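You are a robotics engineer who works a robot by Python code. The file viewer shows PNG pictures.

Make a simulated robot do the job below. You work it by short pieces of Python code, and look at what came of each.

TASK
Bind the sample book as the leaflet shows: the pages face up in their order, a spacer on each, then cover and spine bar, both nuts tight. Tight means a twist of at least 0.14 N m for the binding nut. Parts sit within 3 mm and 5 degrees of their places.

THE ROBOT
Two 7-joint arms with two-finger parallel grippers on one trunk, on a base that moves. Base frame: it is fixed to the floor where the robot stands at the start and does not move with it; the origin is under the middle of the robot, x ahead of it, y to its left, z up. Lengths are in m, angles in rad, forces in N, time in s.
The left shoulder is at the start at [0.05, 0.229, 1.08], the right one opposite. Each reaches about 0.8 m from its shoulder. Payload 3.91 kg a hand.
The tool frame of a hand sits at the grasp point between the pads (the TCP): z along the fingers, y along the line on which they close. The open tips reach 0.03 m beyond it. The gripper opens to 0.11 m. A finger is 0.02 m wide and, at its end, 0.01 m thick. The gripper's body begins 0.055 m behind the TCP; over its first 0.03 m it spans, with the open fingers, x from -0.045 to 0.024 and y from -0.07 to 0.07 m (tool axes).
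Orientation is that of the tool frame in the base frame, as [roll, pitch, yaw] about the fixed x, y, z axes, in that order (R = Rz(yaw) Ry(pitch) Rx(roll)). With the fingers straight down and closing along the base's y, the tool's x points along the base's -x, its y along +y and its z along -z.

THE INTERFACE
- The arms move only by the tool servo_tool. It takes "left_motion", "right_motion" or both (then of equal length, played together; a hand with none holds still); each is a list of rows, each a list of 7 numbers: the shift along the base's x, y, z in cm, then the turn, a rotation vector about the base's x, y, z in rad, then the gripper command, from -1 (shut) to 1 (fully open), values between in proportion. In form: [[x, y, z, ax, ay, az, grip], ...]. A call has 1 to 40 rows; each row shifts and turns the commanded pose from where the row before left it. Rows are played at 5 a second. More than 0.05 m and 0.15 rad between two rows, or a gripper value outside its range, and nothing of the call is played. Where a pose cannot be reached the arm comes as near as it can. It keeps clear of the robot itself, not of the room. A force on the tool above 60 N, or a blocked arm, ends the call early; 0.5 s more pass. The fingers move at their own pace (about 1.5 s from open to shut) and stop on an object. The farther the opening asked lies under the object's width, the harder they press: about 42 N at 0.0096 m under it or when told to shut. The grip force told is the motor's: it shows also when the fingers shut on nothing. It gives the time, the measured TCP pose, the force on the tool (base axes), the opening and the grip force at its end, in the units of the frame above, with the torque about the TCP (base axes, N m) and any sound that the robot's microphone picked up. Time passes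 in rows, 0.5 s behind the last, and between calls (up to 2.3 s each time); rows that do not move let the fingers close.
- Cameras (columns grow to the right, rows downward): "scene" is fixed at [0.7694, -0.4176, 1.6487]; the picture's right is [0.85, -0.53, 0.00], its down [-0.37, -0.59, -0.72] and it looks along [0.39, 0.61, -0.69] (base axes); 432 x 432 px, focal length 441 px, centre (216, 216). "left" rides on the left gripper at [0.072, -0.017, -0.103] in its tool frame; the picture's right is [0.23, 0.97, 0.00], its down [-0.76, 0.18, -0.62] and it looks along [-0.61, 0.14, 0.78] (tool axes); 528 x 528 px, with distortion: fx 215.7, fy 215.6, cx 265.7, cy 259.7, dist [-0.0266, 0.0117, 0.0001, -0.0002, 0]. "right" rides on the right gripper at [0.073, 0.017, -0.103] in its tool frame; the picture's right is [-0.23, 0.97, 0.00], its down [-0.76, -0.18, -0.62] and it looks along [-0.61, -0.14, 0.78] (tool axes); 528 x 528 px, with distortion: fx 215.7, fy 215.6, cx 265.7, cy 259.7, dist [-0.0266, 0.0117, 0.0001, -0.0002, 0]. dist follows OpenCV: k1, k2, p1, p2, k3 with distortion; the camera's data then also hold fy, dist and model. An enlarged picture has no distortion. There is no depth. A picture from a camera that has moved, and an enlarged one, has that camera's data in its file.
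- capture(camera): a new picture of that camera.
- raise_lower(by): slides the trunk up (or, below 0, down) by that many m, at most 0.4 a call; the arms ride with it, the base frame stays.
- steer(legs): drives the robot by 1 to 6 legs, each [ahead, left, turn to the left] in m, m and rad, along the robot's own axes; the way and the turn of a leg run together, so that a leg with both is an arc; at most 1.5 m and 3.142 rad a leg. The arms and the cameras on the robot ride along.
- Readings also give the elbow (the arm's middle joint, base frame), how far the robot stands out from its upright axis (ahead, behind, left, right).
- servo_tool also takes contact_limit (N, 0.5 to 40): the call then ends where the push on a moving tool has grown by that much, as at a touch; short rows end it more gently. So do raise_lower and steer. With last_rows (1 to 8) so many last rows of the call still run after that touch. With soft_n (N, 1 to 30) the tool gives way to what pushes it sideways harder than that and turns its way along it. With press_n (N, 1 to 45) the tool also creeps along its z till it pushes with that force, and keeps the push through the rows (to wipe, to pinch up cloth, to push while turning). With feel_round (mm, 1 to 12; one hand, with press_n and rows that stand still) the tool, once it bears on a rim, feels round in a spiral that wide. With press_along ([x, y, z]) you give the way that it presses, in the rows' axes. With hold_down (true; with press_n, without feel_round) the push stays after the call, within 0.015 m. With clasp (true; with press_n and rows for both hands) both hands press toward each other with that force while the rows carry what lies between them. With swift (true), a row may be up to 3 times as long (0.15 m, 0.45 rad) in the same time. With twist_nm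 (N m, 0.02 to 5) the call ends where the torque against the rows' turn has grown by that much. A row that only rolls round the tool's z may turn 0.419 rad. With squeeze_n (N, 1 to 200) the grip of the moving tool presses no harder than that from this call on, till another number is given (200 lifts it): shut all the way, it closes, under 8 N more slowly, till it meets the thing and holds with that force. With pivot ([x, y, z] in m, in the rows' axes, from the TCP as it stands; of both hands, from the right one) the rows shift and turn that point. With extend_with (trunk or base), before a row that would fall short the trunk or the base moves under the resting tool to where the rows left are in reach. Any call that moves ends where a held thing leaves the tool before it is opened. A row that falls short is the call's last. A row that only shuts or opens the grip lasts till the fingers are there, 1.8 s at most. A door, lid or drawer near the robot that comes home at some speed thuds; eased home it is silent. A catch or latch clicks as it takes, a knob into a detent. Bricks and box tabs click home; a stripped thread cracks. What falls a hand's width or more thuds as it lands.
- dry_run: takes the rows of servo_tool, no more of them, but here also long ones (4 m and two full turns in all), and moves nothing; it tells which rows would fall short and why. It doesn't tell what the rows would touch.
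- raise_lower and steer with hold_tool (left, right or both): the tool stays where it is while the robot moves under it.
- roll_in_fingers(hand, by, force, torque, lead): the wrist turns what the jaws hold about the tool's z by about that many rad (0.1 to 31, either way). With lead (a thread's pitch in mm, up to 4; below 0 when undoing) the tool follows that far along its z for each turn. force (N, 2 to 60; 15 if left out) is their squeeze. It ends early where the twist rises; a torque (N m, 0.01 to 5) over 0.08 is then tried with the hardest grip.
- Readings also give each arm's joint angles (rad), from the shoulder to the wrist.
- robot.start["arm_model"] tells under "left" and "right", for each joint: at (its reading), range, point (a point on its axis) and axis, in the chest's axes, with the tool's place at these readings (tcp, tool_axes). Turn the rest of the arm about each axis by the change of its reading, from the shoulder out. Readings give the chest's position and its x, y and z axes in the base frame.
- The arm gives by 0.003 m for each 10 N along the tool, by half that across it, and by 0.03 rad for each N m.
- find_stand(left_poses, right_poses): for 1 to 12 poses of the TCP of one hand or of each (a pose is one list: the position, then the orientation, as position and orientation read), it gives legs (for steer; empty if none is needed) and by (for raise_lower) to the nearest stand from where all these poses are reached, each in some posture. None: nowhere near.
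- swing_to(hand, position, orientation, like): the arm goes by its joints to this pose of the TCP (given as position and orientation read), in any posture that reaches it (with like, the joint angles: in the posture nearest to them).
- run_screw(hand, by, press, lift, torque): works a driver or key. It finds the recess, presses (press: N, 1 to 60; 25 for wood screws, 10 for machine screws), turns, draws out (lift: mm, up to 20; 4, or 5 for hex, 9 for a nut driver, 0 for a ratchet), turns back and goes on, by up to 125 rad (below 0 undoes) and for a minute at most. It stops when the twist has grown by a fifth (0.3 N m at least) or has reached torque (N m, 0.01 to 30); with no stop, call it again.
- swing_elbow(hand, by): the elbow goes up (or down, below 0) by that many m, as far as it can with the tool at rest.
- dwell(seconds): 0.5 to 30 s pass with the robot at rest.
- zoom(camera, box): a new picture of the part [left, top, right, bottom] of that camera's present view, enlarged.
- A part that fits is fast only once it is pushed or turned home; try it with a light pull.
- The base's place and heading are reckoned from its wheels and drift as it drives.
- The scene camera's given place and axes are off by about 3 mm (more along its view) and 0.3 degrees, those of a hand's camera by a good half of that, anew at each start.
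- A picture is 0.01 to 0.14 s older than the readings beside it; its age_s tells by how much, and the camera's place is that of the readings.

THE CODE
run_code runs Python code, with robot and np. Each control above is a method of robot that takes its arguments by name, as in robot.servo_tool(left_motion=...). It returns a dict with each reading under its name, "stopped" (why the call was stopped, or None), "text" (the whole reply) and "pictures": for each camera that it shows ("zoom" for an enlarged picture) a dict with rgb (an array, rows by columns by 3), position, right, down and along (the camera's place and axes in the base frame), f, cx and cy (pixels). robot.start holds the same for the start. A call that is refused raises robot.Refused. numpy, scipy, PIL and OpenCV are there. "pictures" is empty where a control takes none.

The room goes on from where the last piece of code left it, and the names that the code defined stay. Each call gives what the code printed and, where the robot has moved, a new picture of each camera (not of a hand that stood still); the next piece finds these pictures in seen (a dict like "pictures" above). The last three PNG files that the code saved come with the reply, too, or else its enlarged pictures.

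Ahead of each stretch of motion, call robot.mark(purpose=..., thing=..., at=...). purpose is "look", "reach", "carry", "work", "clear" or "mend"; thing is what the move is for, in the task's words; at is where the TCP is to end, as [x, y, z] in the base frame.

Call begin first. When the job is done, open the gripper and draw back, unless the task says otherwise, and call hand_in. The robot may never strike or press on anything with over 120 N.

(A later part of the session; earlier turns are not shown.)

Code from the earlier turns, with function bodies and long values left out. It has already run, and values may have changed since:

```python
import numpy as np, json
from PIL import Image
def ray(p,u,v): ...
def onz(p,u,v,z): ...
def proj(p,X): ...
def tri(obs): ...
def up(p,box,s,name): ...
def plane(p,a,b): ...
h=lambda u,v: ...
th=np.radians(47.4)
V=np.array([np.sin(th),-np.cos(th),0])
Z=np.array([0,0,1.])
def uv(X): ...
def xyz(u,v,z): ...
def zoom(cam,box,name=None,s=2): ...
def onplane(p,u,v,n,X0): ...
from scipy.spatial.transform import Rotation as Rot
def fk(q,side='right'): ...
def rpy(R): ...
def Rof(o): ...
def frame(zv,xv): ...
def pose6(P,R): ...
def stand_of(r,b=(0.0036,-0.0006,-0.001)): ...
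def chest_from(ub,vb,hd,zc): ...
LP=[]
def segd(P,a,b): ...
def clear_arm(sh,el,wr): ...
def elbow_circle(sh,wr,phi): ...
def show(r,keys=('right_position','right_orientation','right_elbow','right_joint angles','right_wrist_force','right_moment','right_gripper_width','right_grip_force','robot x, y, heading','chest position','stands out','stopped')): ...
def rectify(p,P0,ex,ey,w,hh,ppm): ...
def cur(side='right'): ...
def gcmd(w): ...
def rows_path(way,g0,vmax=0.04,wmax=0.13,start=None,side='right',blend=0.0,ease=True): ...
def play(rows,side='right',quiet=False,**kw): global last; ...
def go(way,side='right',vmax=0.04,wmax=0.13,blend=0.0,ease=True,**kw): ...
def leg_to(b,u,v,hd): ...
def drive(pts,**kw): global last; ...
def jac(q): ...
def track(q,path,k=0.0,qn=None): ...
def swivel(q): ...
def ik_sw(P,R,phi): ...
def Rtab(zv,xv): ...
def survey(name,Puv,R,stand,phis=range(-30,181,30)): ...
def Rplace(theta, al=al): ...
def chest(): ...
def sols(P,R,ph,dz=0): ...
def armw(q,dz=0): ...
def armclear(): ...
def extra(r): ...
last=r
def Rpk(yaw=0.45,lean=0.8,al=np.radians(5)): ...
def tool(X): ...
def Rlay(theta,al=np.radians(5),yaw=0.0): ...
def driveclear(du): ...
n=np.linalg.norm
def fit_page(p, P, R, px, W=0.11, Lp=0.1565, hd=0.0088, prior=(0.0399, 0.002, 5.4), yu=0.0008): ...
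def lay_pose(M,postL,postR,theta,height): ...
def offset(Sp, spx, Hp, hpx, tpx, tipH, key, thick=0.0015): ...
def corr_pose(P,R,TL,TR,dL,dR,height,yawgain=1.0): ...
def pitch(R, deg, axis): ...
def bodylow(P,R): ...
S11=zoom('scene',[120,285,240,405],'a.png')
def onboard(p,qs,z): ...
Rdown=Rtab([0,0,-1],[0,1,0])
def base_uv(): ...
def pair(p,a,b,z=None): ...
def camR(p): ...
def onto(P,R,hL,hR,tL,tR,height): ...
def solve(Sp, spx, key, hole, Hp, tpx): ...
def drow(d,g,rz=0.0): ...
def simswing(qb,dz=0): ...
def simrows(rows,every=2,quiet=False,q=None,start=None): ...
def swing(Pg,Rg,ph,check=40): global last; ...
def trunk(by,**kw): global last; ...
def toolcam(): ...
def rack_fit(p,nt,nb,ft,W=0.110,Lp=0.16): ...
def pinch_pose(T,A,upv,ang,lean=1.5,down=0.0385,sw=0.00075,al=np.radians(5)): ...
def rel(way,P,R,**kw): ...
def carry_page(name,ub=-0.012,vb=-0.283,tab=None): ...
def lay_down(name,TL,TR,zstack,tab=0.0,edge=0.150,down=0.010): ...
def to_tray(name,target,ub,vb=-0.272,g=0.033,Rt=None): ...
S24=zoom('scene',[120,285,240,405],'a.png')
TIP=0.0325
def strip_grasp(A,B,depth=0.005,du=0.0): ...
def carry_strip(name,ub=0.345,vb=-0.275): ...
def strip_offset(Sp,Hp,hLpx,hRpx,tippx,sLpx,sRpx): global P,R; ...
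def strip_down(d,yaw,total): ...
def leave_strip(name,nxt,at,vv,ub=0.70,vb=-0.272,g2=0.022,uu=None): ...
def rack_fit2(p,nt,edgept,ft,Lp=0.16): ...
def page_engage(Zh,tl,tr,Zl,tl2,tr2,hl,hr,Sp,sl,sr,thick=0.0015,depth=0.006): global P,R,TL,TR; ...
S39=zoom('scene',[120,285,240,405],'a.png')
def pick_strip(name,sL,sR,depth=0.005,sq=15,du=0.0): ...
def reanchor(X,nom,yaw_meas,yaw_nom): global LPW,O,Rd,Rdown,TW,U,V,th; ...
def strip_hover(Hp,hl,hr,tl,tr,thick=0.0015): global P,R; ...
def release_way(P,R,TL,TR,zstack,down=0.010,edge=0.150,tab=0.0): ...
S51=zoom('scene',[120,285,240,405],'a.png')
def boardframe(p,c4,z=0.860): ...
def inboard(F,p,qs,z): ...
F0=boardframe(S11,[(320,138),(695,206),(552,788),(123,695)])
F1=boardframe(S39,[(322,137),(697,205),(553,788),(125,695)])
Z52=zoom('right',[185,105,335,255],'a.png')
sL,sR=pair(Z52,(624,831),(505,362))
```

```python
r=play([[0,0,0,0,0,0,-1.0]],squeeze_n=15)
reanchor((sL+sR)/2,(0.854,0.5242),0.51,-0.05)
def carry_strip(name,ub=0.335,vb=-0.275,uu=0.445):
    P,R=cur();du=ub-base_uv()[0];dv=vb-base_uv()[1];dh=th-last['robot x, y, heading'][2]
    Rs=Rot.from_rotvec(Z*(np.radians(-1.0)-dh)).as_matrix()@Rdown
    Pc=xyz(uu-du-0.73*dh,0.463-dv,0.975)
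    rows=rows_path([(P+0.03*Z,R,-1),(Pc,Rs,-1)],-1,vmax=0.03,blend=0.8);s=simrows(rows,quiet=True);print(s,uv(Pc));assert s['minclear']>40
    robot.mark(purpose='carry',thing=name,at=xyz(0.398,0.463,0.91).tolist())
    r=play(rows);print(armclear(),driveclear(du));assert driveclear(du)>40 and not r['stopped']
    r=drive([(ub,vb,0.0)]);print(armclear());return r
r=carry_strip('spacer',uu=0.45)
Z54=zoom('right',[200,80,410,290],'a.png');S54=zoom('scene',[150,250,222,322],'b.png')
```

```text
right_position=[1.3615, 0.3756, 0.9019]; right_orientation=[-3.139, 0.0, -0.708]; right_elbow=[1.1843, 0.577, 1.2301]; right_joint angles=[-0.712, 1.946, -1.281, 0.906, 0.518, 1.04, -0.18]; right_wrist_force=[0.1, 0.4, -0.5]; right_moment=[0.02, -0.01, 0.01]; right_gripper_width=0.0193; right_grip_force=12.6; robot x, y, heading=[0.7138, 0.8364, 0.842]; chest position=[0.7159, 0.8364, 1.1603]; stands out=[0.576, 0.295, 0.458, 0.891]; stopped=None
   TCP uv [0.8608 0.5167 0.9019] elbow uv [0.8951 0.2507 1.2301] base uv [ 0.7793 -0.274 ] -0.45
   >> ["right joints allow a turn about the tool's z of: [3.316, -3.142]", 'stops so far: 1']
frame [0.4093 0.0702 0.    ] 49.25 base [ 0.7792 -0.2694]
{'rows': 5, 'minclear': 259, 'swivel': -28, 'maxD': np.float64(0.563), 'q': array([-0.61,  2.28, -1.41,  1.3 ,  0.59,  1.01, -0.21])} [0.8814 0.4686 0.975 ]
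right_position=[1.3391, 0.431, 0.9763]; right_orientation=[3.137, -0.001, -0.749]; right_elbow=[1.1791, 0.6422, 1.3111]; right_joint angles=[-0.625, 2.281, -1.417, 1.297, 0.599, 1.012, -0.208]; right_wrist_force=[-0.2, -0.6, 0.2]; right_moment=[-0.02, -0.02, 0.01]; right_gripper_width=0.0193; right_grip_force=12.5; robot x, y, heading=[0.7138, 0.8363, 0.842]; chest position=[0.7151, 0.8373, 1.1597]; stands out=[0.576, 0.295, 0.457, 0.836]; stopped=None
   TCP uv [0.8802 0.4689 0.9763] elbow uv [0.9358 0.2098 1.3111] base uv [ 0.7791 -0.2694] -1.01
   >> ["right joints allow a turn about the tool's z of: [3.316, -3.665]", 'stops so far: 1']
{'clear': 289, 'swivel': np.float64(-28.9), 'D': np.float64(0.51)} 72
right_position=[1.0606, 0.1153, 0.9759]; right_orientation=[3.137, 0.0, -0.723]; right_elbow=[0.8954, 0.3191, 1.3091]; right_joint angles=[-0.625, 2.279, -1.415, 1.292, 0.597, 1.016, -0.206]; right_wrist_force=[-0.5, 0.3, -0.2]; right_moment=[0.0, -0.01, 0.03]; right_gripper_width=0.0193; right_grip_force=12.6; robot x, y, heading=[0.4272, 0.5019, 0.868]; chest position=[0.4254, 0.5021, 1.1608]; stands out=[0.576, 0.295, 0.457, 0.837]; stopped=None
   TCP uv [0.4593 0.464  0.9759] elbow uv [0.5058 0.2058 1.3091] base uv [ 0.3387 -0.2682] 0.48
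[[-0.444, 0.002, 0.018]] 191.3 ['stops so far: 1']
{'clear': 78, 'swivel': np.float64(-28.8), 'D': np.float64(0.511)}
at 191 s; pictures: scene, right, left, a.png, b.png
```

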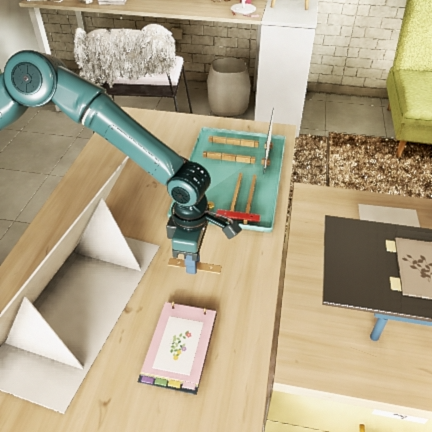

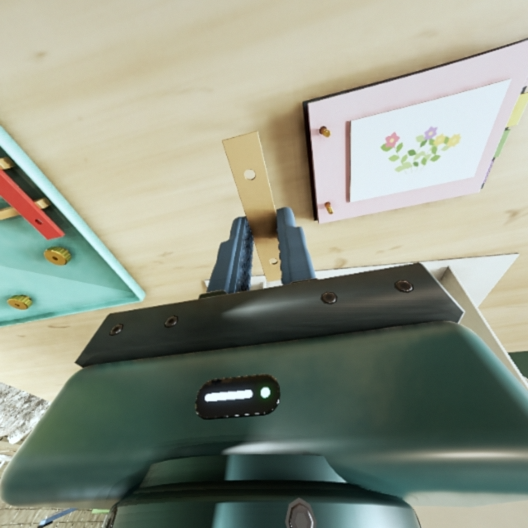

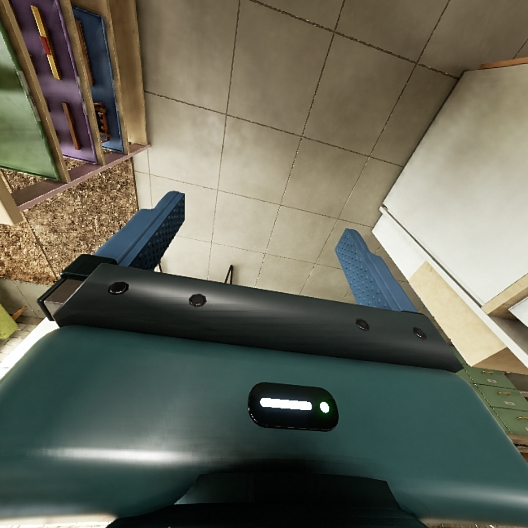

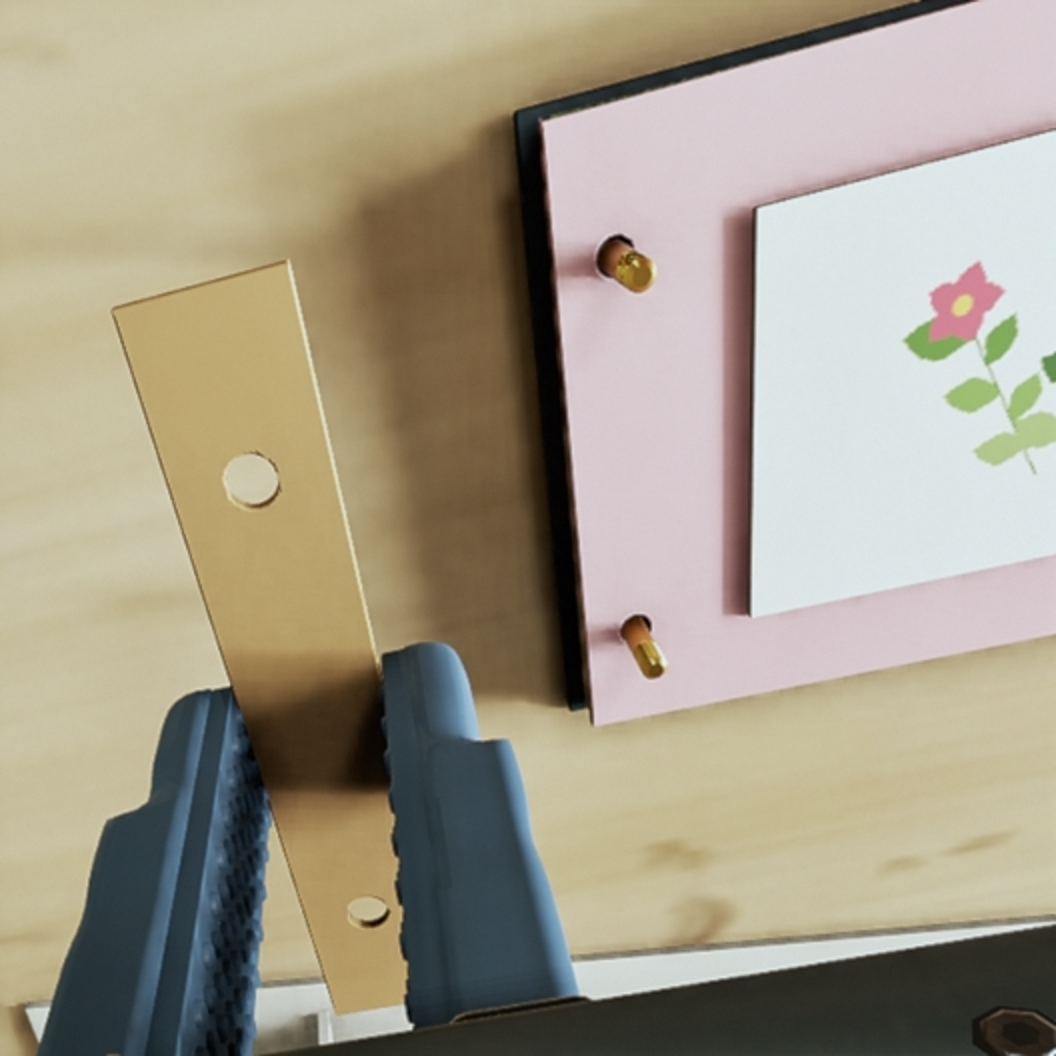

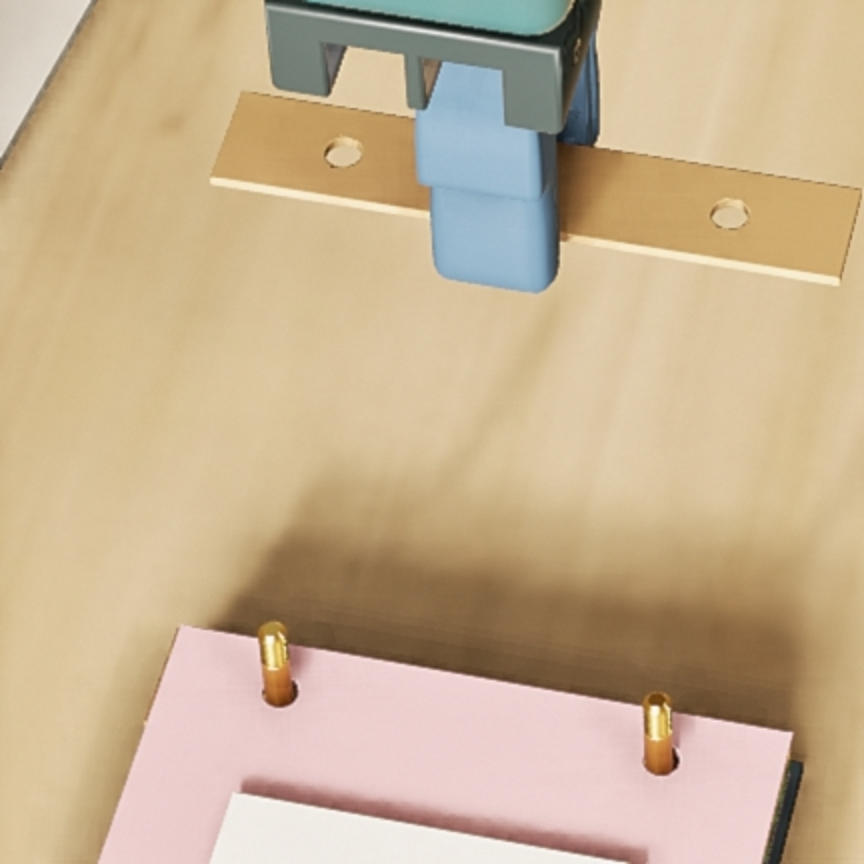

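```python
import inspect
TS={'L':onz(S54,*h(273,626),0.8905),'R':onz(S54,*h(657,697),0.8905)}
print(uv(TS['L']),uv(TS['R']))
```

```text
[0.3798 0.4246 0.8905] [0.3752 0.4923 0.8905]
at 191 s; pictures: none, as the robot has not moved
```

```python
r=strip_hover(Z54,(368,912),(251,480),(655,668),(641,277))
print(r['stopped'])
S55=zoom('scene',[150,268,222,340],'a.png');Z55=zoom('right',[200,150,330,280],'b.png')
```

```text
L [0.4608 0.4325 0.9472] R [0.4602 0.5006 0.9472] yaw -0.57 len 0.0681
[-0.0326 -0.0006  0.0283] [ 0.0355 -0.0006  0.0283]
L [0.4017 0.4309 0.887 ] R [0.4004 0.499  0.887 ] yaw -1.13 len 0.0681
L [0.4022 0.432  0.889 ] R [0.4008 0.4994 0.889 ] yaw -1.13 len 0.0674
yaw -0.56
{'rows': 6, 'minclear': 53, 'swivel': -27, 'maxD': np.float64(0.509), 'q': array([-0.57,  2.14, -1.47,  1.32,  0.62,  0.9 , -0.33])}
right_position=[1.0227, 0.0698, 0.9215]; right_orientation=[3.136, -0.001, -0.732]; right_elbow=[0.8922, 0.2774, 1.2842]; right_joint angles=[-0.539, 2.133, -1.484, 1.306, 0.602, 0.899, -0.321]; right_wrist_force=[-0.7, 0.1, -0.4]; right_moment=[-0.01, 0.02, 0.0]; right_gripper_width=0.0193; right_grip_force=12.6; robot x, y, heading=[0.427, 0.5016, 0.87]; chest position=[0.4254, 0.502, 1.1608]; stands out=[0.576, 0.295, 0.457, 0.836]; stopped=None
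   TCP uv [0.4001 0.465  0.9215] elbow uv [0.4722 0.2306 1.2842] base uv [ 0.3384 -0.2681] 0.6
   >> ["right joints allow a turn about the tool's z of: [3.491, -3.491]", 'stops so far: 1']
{'clear': 55, 'swivel': np.float64(-26.8), 'D': np.float64(0.509)} [0.4006 0.4642 0.9218]
None
at 193 s; pictures: scene, right, a.png, b.png
```

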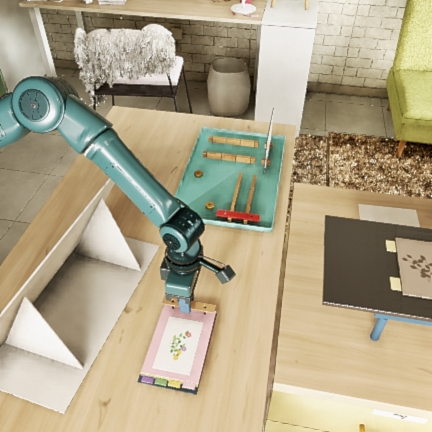

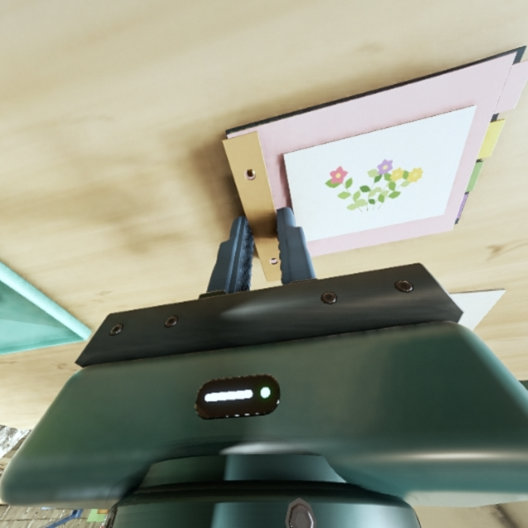

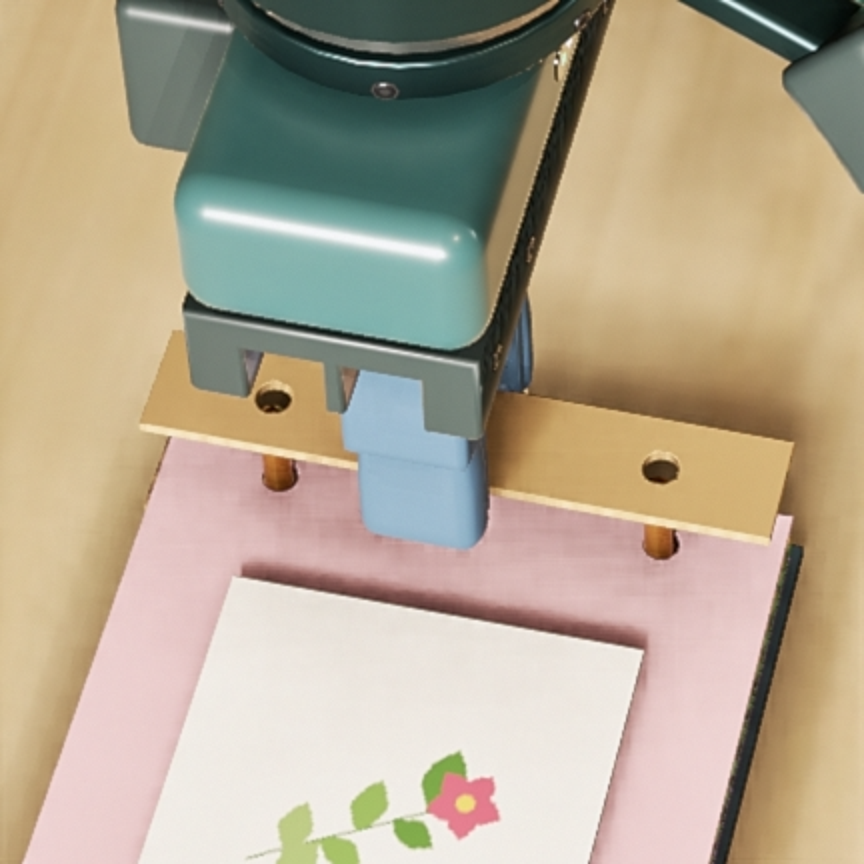

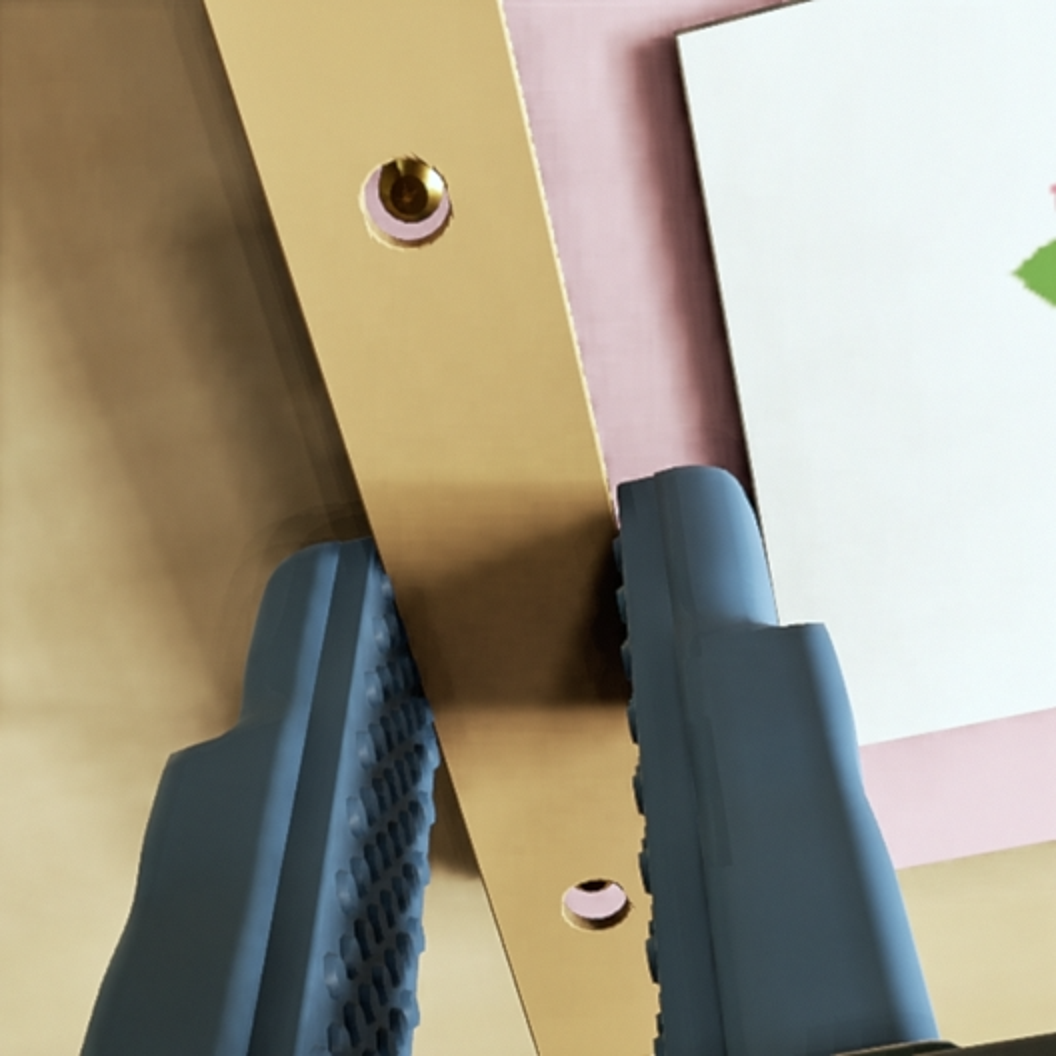

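```python
d,yaw,dep=strip_offset(S55,Z55,(595,904),(406,202),(408,193),(273,397),(660,467))
print(d,yaw,dep, d[2]+0.0185-(TIP-dep)-0.003)
```

```text
L [0.4015 0.4322 0.8943] R [0.4    0.5003 0.8943] yaw -1.27 len 0.0681
R [0.4003 0.4996 0.8896] [0.03 0.01]
hole-tip R [-0.3   0.69  4.63] scene L,R [-0.53  0.44  4.63] [-0.27  0.64  4.63] yaw err 0.22 tip above holes 0.0284
[-0.00042978  0.00058578  0.00463237] 0.0038393535081589483 0.0284 0.01603237239837222
at 193 s; pictures: none, as the robot has not moved
```

```python
r=strip_down(d,yaw,d[2]+0.0185-(TIP-dep)-0.003)
print(r['stopped'])
S56=zoom('scene',[150,268,222,340],'a.png');Z56=zoom('right',[200,150,330,280],'b.png')
```

```text
right_position=[1.0223, 0.0704, 0.9067]; right_orientation=[3.136, -0.001, -0.732]; right_elbow=[0.8929, 0.2719, 1.2762]; right_joint angles=[-0.55, 2.101, -1.452, 1.299, 0.593, 0.866, -0.312]; right_wrist_force=[-0.8, 0.0, -0.7]; right_moment=[-0.04, 0.04, 0.0]; right_gripper_width=0.0193; right_grip_force=12.3; robot x, y, heading=[0.427, 0.5016, 0.868]; chest position=[0.4253, 0.5019, 1.1608]; stands out=[0.576, 0.295, 0.457, 0.835]; stopped=None
   TCP uv [0.4003 0.4643 0.9067] elbow uv [0.4685 0.2347 1.2762] base uv [ 0.3384 -0.2681] 0.48
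   >> ["right joints allow a turn about the tool's z of: [3.491, -3.491]", 'stops so far: 1']
None
at 194 s; pictures: scene, right, a.png, b.png
```

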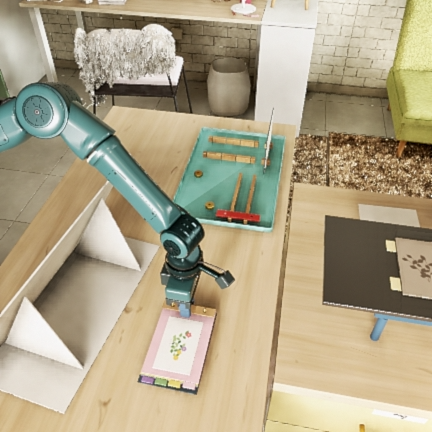

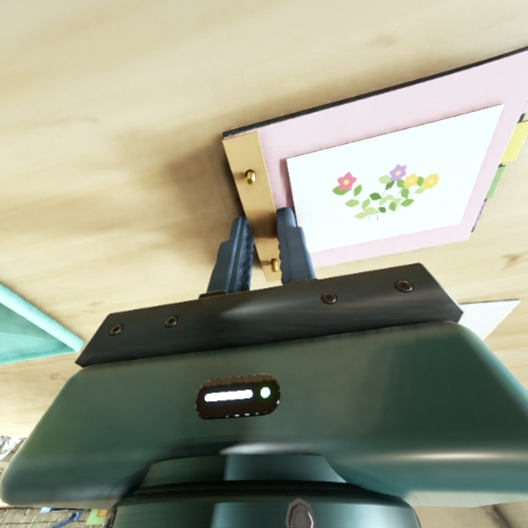

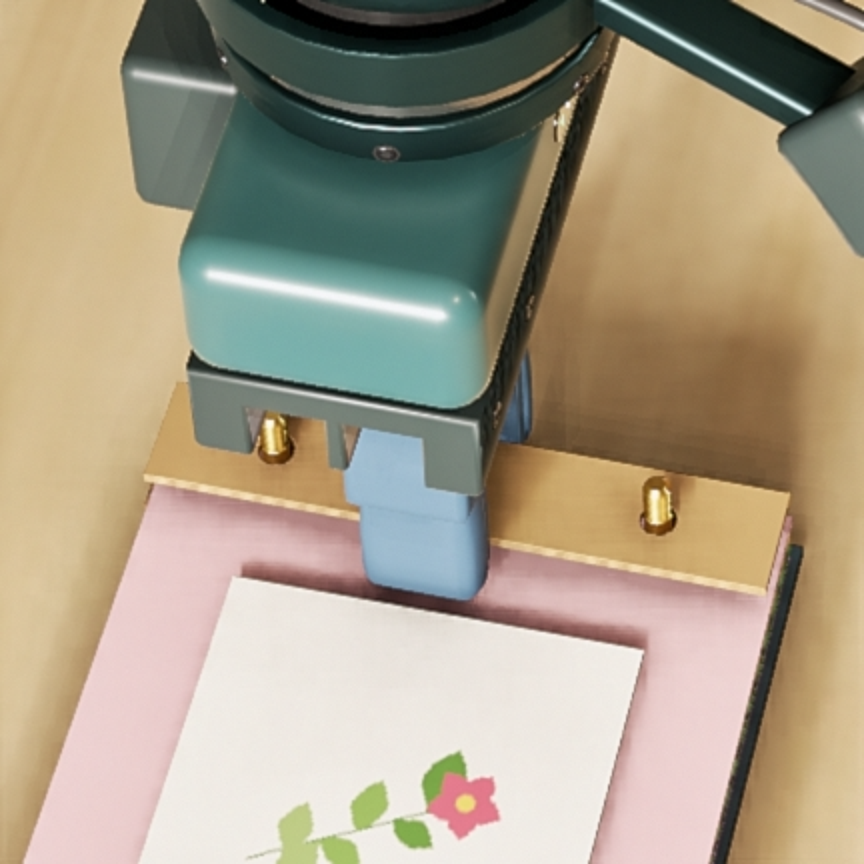

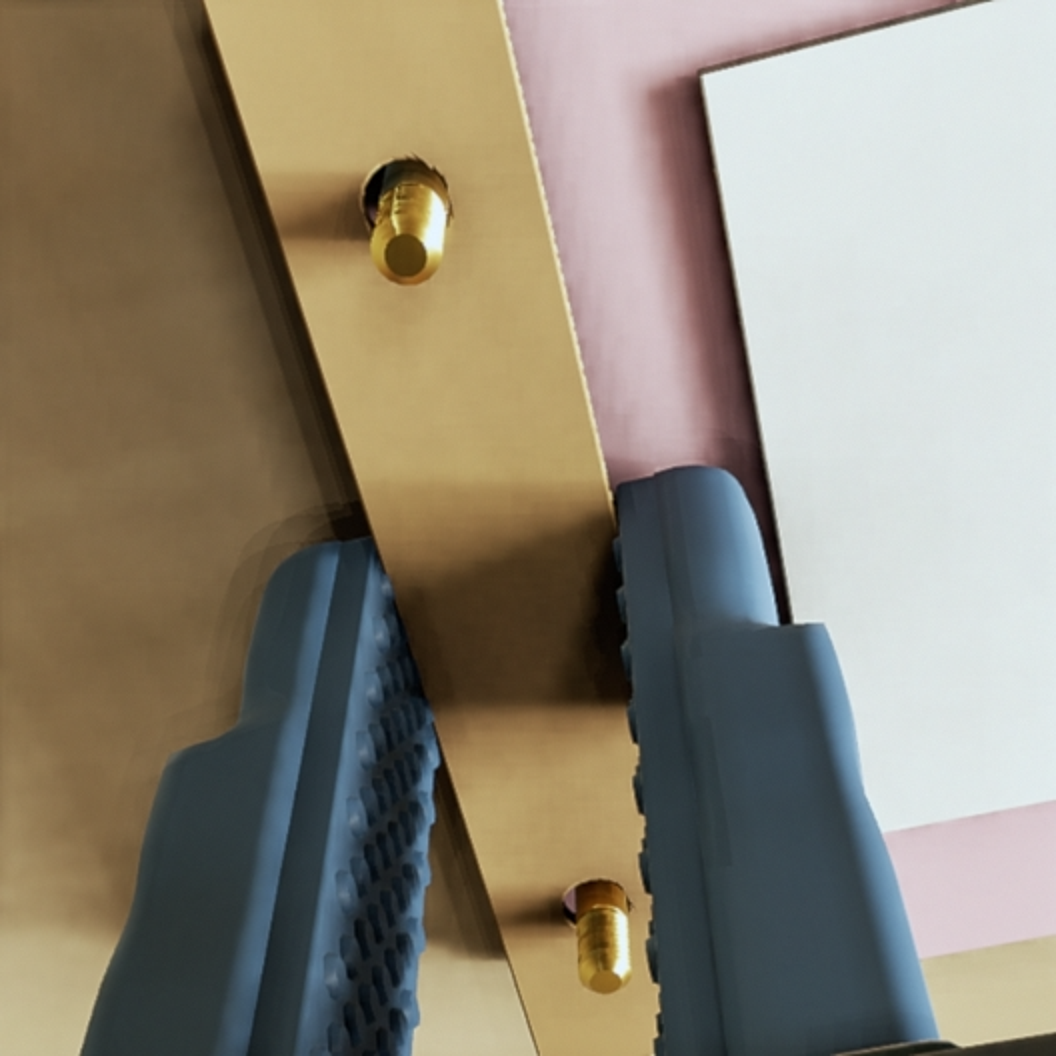

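```python
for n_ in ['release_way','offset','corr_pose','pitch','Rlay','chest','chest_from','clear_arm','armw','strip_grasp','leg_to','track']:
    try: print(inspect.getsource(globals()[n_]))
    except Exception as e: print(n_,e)
n=np.linalg.norm
print(LP)
Sc=zoom('scene',[170,100,300,240],'a.png')
Sc2=zoom('scene',[235,100,310,175],'b.png')
```

```text
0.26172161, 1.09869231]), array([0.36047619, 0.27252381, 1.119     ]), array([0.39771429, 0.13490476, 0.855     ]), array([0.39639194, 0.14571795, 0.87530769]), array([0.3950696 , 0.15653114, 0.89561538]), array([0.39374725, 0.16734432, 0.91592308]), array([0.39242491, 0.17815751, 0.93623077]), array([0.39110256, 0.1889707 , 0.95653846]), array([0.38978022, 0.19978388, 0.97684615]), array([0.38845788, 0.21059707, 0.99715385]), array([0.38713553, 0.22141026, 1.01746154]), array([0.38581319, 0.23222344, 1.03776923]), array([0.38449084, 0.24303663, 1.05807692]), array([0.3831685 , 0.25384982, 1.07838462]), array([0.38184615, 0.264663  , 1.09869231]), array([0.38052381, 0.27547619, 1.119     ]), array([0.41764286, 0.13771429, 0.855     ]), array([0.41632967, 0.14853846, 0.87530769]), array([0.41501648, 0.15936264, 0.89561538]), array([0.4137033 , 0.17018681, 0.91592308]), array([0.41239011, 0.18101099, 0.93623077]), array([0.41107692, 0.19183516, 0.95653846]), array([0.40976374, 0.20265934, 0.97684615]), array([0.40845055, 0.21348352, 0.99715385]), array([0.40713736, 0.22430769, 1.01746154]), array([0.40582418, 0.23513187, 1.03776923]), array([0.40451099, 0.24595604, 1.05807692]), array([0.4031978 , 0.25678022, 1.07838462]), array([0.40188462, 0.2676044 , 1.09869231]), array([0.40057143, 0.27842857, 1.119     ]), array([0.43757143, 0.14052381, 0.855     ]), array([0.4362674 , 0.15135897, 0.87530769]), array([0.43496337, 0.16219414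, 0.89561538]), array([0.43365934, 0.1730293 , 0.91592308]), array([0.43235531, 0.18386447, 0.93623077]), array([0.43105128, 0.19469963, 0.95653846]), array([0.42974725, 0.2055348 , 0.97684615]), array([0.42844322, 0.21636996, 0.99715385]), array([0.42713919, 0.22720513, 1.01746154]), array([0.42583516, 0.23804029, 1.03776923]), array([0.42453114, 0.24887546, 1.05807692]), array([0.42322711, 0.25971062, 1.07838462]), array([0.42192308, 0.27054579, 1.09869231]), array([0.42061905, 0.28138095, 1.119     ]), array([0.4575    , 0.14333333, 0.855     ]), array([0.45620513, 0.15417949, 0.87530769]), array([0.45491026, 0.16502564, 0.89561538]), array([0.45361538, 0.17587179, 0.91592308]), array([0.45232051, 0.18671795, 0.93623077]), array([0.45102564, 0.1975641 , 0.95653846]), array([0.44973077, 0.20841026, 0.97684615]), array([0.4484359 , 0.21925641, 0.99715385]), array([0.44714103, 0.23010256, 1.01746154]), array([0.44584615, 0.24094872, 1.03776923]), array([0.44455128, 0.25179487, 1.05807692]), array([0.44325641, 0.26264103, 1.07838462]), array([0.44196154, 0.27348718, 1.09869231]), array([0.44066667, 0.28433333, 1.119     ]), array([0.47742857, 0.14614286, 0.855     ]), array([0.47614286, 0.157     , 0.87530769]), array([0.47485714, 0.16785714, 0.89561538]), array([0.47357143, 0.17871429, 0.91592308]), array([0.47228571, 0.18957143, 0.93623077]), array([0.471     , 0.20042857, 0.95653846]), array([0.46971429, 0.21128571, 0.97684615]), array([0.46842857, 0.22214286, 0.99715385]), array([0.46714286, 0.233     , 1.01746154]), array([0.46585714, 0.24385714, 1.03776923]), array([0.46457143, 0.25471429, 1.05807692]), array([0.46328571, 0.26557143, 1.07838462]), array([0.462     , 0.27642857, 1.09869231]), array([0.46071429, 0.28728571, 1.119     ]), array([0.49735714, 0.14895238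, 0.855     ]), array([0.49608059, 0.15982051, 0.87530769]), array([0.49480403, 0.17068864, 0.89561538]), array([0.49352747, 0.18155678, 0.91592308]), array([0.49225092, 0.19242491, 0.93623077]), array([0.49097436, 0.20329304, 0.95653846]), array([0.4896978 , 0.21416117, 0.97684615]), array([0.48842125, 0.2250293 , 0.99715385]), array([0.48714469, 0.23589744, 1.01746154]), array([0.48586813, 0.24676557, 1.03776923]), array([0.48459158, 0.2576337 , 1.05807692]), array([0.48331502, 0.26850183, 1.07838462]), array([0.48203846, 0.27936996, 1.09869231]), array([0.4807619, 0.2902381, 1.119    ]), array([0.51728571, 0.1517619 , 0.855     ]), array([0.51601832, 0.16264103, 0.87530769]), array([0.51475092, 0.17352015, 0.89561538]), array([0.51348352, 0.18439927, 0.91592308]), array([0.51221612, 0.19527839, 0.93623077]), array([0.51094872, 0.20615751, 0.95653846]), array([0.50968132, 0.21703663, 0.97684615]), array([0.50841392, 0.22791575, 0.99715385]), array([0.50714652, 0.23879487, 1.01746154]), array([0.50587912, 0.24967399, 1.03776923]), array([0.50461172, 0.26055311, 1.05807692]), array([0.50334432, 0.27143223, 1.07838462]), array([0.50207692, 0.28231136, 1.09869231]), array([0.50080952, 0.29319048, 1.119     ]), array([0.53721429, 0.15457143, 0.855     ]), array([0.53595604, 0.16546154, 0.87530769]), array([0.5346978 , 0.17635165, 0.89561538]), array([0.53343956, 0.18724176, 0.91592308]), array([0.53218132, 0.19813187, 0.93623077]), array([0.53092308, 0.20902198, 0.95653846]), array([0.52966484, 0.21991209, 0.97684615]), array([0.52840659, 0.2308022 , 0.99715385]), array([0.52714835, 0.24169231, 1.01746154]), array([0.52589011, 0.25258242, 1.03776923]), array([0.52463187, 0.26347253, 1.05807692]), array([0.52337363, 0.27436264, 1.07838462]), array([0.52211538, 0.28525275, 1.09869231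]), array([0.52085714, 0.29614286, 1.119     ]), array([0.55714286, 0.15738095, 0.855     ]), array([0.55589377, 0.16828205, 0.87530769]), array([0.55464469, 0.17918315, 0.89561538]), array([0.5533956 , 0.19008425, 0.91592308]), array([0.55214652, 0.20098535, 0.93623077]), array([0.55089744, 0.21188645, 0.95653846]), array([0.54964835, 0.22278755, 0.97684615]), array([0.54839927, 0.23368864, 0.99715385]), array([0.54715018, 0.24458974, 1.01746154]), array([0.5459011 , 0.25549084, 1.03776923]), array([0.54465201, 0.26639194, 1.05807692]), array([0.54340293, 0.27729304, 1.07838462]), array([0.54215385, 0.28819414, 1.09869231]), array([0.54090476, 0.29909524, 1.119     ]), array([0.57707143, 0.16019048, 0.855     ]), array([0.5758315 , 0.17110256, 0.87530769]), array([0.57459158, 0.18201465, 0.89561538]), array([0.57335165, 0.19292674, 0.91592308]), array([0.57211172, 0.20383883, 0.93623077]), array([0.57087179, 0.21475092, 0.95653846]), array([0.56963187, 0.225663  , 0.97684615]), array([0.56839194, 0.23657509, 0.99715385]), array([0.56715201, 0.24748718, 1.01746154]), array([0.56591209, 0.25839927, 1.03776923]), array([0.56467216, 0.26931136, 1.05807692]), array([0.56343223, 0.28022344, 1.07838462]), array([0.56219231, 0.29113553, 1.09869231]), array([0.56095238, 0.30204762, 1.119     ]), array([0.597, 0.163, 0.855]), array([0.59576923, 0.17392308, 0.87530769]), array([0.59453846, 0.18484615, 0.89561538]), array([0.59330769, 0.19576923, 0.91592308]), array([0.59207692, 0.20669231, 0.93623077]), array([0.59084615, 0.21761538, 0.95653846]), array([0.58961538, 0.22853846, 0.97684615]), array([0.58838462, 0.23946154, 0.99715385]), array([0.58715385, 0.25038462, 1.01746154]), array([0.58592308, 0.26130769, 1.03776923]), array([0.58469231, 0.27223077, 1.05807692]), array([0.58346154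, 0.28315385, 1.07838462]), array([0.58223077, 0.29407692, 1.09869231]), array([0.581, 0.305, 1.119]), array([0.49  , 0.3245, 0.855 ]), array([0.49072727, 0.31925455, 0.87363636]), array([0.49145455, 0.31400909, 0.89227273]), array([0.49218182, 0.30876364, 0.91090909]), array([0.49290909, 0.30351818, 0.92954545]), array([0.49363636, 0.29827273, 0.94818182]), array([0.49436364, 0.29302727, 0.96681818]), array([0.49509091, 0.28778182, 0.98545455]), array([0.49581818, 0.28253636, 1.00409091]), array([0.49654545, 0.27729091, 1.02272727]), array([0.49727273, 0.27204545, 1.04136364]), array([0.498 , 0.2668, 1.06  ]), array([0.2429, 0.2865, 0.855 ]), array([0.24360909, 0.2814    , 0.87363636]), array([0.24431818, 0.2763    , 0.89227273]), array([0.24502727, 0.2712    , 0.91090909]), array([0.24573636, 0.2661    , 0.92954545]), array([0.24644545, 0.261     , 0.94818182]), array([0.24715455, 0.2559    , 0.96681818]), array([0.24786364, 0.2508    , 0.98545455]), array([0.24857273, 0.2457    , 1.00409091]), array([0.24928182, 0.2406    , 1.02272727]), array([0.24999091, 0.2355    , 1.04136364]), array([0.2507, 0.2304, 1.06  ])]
at 194 s; pictures: a.png, b.png
```

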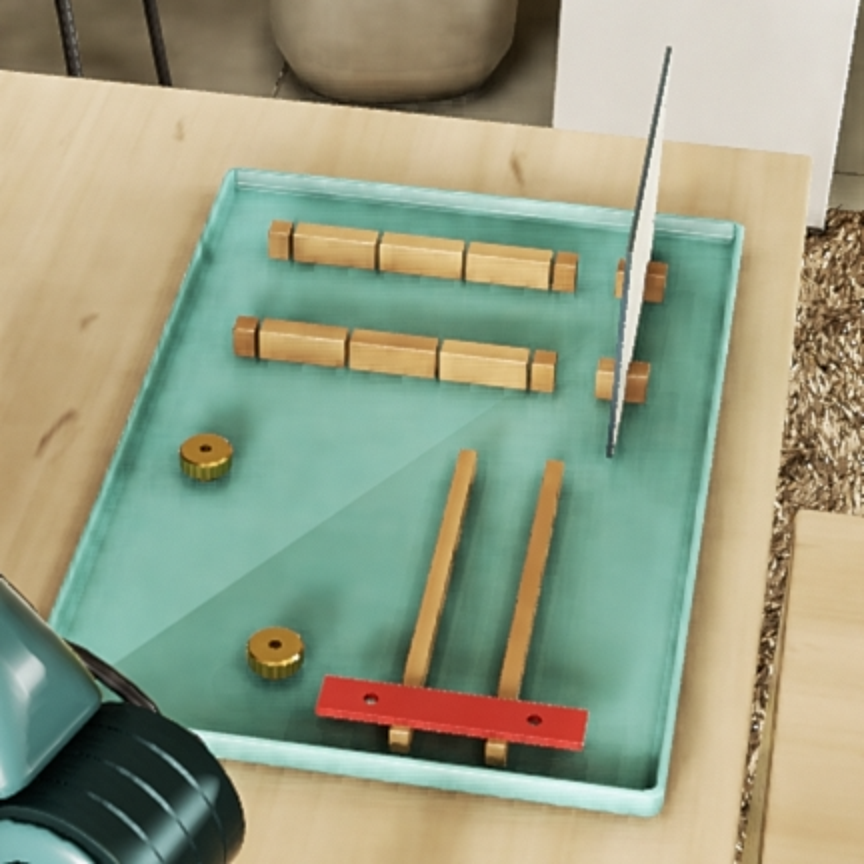

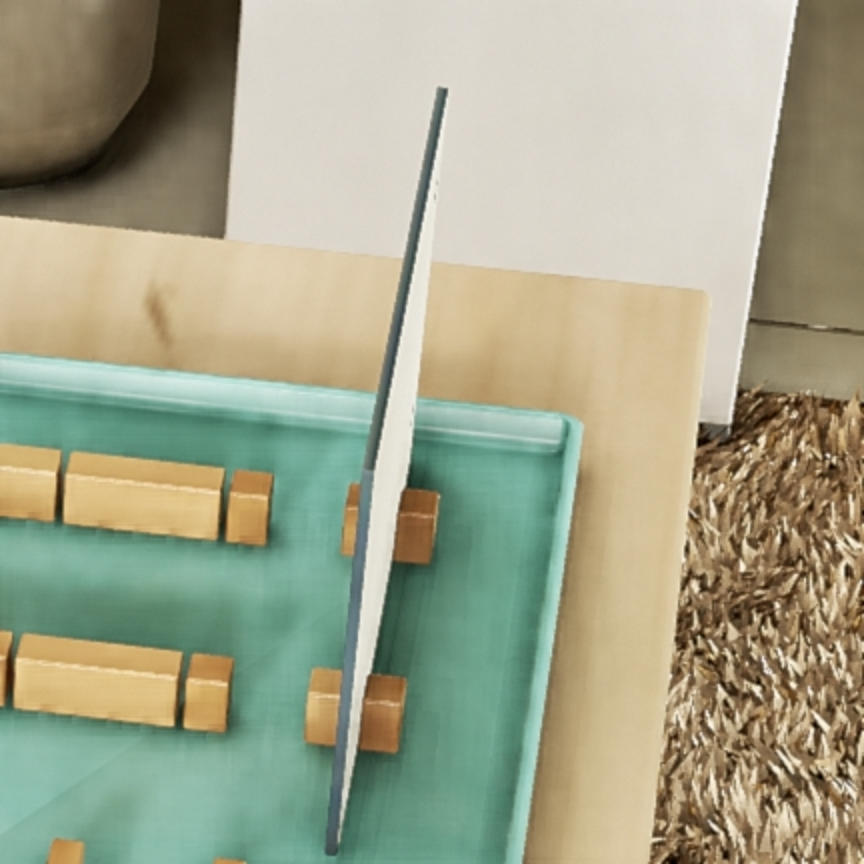

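```python
print(fk(np.array(last['right_joint angles']))[2].round(4))
print([ (j['range']) for j in robot.start['arm_model']['right']['joints']] if 'joints' in robot.start['arm_model']['right'] else robot.start['arm_model']['right'])
Rp=Rpk(yaw=0.45,lean=0)
for st in [(0.66,-0.263,0,1.0),(0.68,-0.263,0,1.0),(0.68,-0.263,0,0.98),(0.70,-0.263,-8,1.0),(0.72,-0.263,-12,1.0),(0.64,-0.263,10,1.0)]:
    survey('cover',(0.8875,0.567,0.9365),Rp,st,phis=[-40,-20,0,30])
```

```text
[[ 0.05   -0.1646  0.    ]
 [ 0.05   -0.229   0.    ]
 [ 0.0745 -0.3092  0.0401]
 [ 0.125  -0.5065  0.1178]
 [ 0.1067 -0.589   0.0682]
 [ 0.0531 -0.735  -0.0639]
 [ 0.0527 -0.7349 -0.1189]]
{'at': [1.89909, 0.62919, -1.14005, 1.96175, -1.04091, 2.00992, -1.627], 'range': [[-1.15192, 2.96706], [-0.40143, 2.56563], [-2.56563, 2.56563], [0.03491, 2.51327], [-2.86234, 2.86234], [-2.00713, 2.00713], [-3.00197, 3.00197]], 'point': [[0.05, -0.1646, 0.0], [0.05, -0.229, 0.0], [0.1212, -0.2837, 0.0242], [0.2947, -0.3967, 0.0922], [0.3166, -0.3153, 0.1422], [0.3272, -0.131, 0.229], [0.3272, -0.131, 0.174]], 'axis': [[0.0, -1.0, 0.0], [0.3225, 0.0, -0.9466], [0.7653, -0.5885, 0.2607], [-0.5256, -0.3376, 0.7809], [0.0519, 0.9035, 0.4255], [-0.9984, 0.0573, 0.0001], [-0.0001, 0.0004, -1.0]], 'slides': [False, False, False, False, False, False, False], 'tcp': [0.3272, -0.1309, 0.039], 'tool_axes': [[-1.0, 0.0011, 0.0001], [0.0011, 1.0, 0.0004], [-0.0001, 0.0004, -1.0]]}
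cover (0.66, -0.263, 0, 1.0) D 0.601
    -40 [ 2.24  1.4   1.78  0.49  2.17  1.72 -1.86] 83
    -40 [-0.9   1.74 -1.36  0.49  2.17  1.72 -1.86] 83
    -20 [ 2.74  1.41  1.62  0.49  1.82  1.64 -1.89] 67
    -20 [-0.4   1.73 -1.52  0.49  1.82  1.64 -1.89] 67
    0 [ 0.12  1.74 -1.69  0.49  1.48  1.55 -1.9 ] 49
    30 [ 0.82  1.76 -1.87  0.49  0.97  1.43 -1.86] 22
cover (0.68, -0.263, 0, 1.0) D 0.602
    -40 [ 2.38  1.43  1.64  0.48  2.16  1.75 -1.85] 92
    -40 [-0.76  1.71 -1.5   0.48  2.16  1.75 -1.85] 92
    -20 [ 2.95  1.43  1.41  0.48  1.81  1.67 -1.89] 76
    -20 [-0.19  1.72 -1.73  0.48  1.81  1.67 -1.89] 76
    0 [ 0.32  1.74 -1.9   0.48  1.47  1.59 -1.89] 58
    30 [ 0.93  1.78 -1.99  0.48  0.96  1.47 -1.85] 32
cover (0.68, -0.263, 0, 0.98) D 0.601
    -40 [ 2.51  1.39  1.5   0.5   2.16  1.76 -1.83] 94
    -40 [-0.63  1.75 -1.64  0.5   2.16  1.76 -1.83] 94
    -20 [-0.17  1.76 -1.76  0.5   1.81  1.68 -1.87] 77
    0 [ 0.25  1.78 -1.83  0.5   1.47  1.59 -1.87] 58
    30 [ 0.8   1.81 -1.86  0.5   0.96  1.47 -1.83] 30
cover (0.7, -0.263, -8, 1.0) D 0.597
    -40 [ 2.02  1.26  2.01  0.57  2.16  1.75 -1.89] 95
    -40 [-1.12  1.89 -1.13  0.57  2.16  1.75 -1.89] 95
    -20 [ 2.31  1.3   2.06  0.57  1.82  1.66 -1.93] 75
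    -20 [-0.83  1.84 -1.08  0.57  1.82  1.66 -1.93] 75
    0 [ 2.66  1.34  2.07  0.57  1.48  1.56 -1.94] 53
    0 [-0.49  1.8  -1.07  0.57  1.48  1.56 -1.94] 52
    30 [ 0.2   1.74 -1.24  0.57  0.97  1.42 -1.89] 20
cover (0.72, -0.263, -12, 1.0) D 0.596
    -40 [ 1.95  1.19  2.08  0.57  2.15  1.76 -1.89] 97
    -20 [ 2.19  1.25  2.19  0.57  1.81  1.67 -1.93] 77
    -20 [-0.95  1.9  -0.95  0.57  1.81  1.67 -1.93] 77
    0 [ 2.45  1.31  2.28  0.57  1.48  1.57 -1.94] 54
    0 [-0.69  1.84 -0.86  0.57  1.48  1.57 -1.94] 54
    30 [-0.17  1.74 -0.87  0.57  0.97  1.43 -1.89] 21
cover (0.64, -0.263, 10, 1.0) D 0.614
at 194 s; pictures: none, as the robot has not moved
```

```python
S57=leave_strip('spacer','cover',xyz(0.8875,0.567,0.9365),0.50,ub=0.668,vb=-0.263,g2=0.026)
Z57=zoom('right',[0,40,264,304],'b.png')
pl=robot.capture(camera='left')['pictures']['left'];Image.fromarray(pl['rgb']).save('c.png')
```

```text
{'rows': 7, 'minclear': 46, 'swivel': -30, 'maxD': np.float64(0.542), 'q': array([-0.55,  2.16, -1.52,  1.09,  0.57,  1.13, -0.21])}
right_position=[1.0604, 0.0614, 0.9903]; right_orientation=[3.136, 0.002, -0.733]; right_elbow=[0.8928, 0.2857, 1.2911]; right_joint angles=[-0.55, 2.157, -1.541, 1.086, 0.578, 1.136, -0.216]; right_wrist_force=[-0.8, 0.6, 0.4]; right_moment=[0.01, 0.01, 0.04]; right_gripper_width=0.0263; right_grip_force=0.1; robot x, y, heading=[0.427, 0.5016, 0.868]; chest position=[0.4252, 0.502, 1.1603]; stands out=[0.576, 0.295, 0.457, 0.871]; stopped=None
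   TCP uv [0.4183 0.499  0.9903] elbow uv [0.4788 0.2257 1.2911] base uv [ 0.3384 -0.2681] 0.48
   >> ["right joints allow a turn about the tool's z of: [3.316, -3.491]", 'stops so far: 1']
{'clear': 89, 'swivel': np.float64(-30.1), 'D': np.float64(0.543)} 82
right_position=[1.2739, 0.3004, 0.9903]; right_orientation=[3.134, 0.0, -0.744]; right_elbow=[1.1057, 0.5276, 1.2919]; right_joint angles=[-0.55, 2.159, -1.541, 1.087, 0.578, 1.134, -0.216]; right_wrist_force=[0.2, -0.7, 0.6]; right_moment=[-0.02, 0.02, -0.01]; right_gripper_width=0.0263; right_grip_force=0.0; robot x, y, heading=[0.6453, 0.7461, 0.86]; chest position=[0.643, 0.7491, 1.1595]; stands out=[0.577, 0.295, 0.457, 0.871]; stopped=None
   TCP uv [0.7388 0.5048 0.9903] elbow uv [0.8011 0.229  1.2919] base uv [ 0.6661 -0.2624] 0.02
[[0.33, -0.007, -0.008]] 199.1 ['stops so far: 1']
{'clear': 181, 'swivel': np.float64(-30.1), 'D': np.float64(0.543)}
at 199 s; pictures: scene, right, left, a.png, b.png, c.png
```

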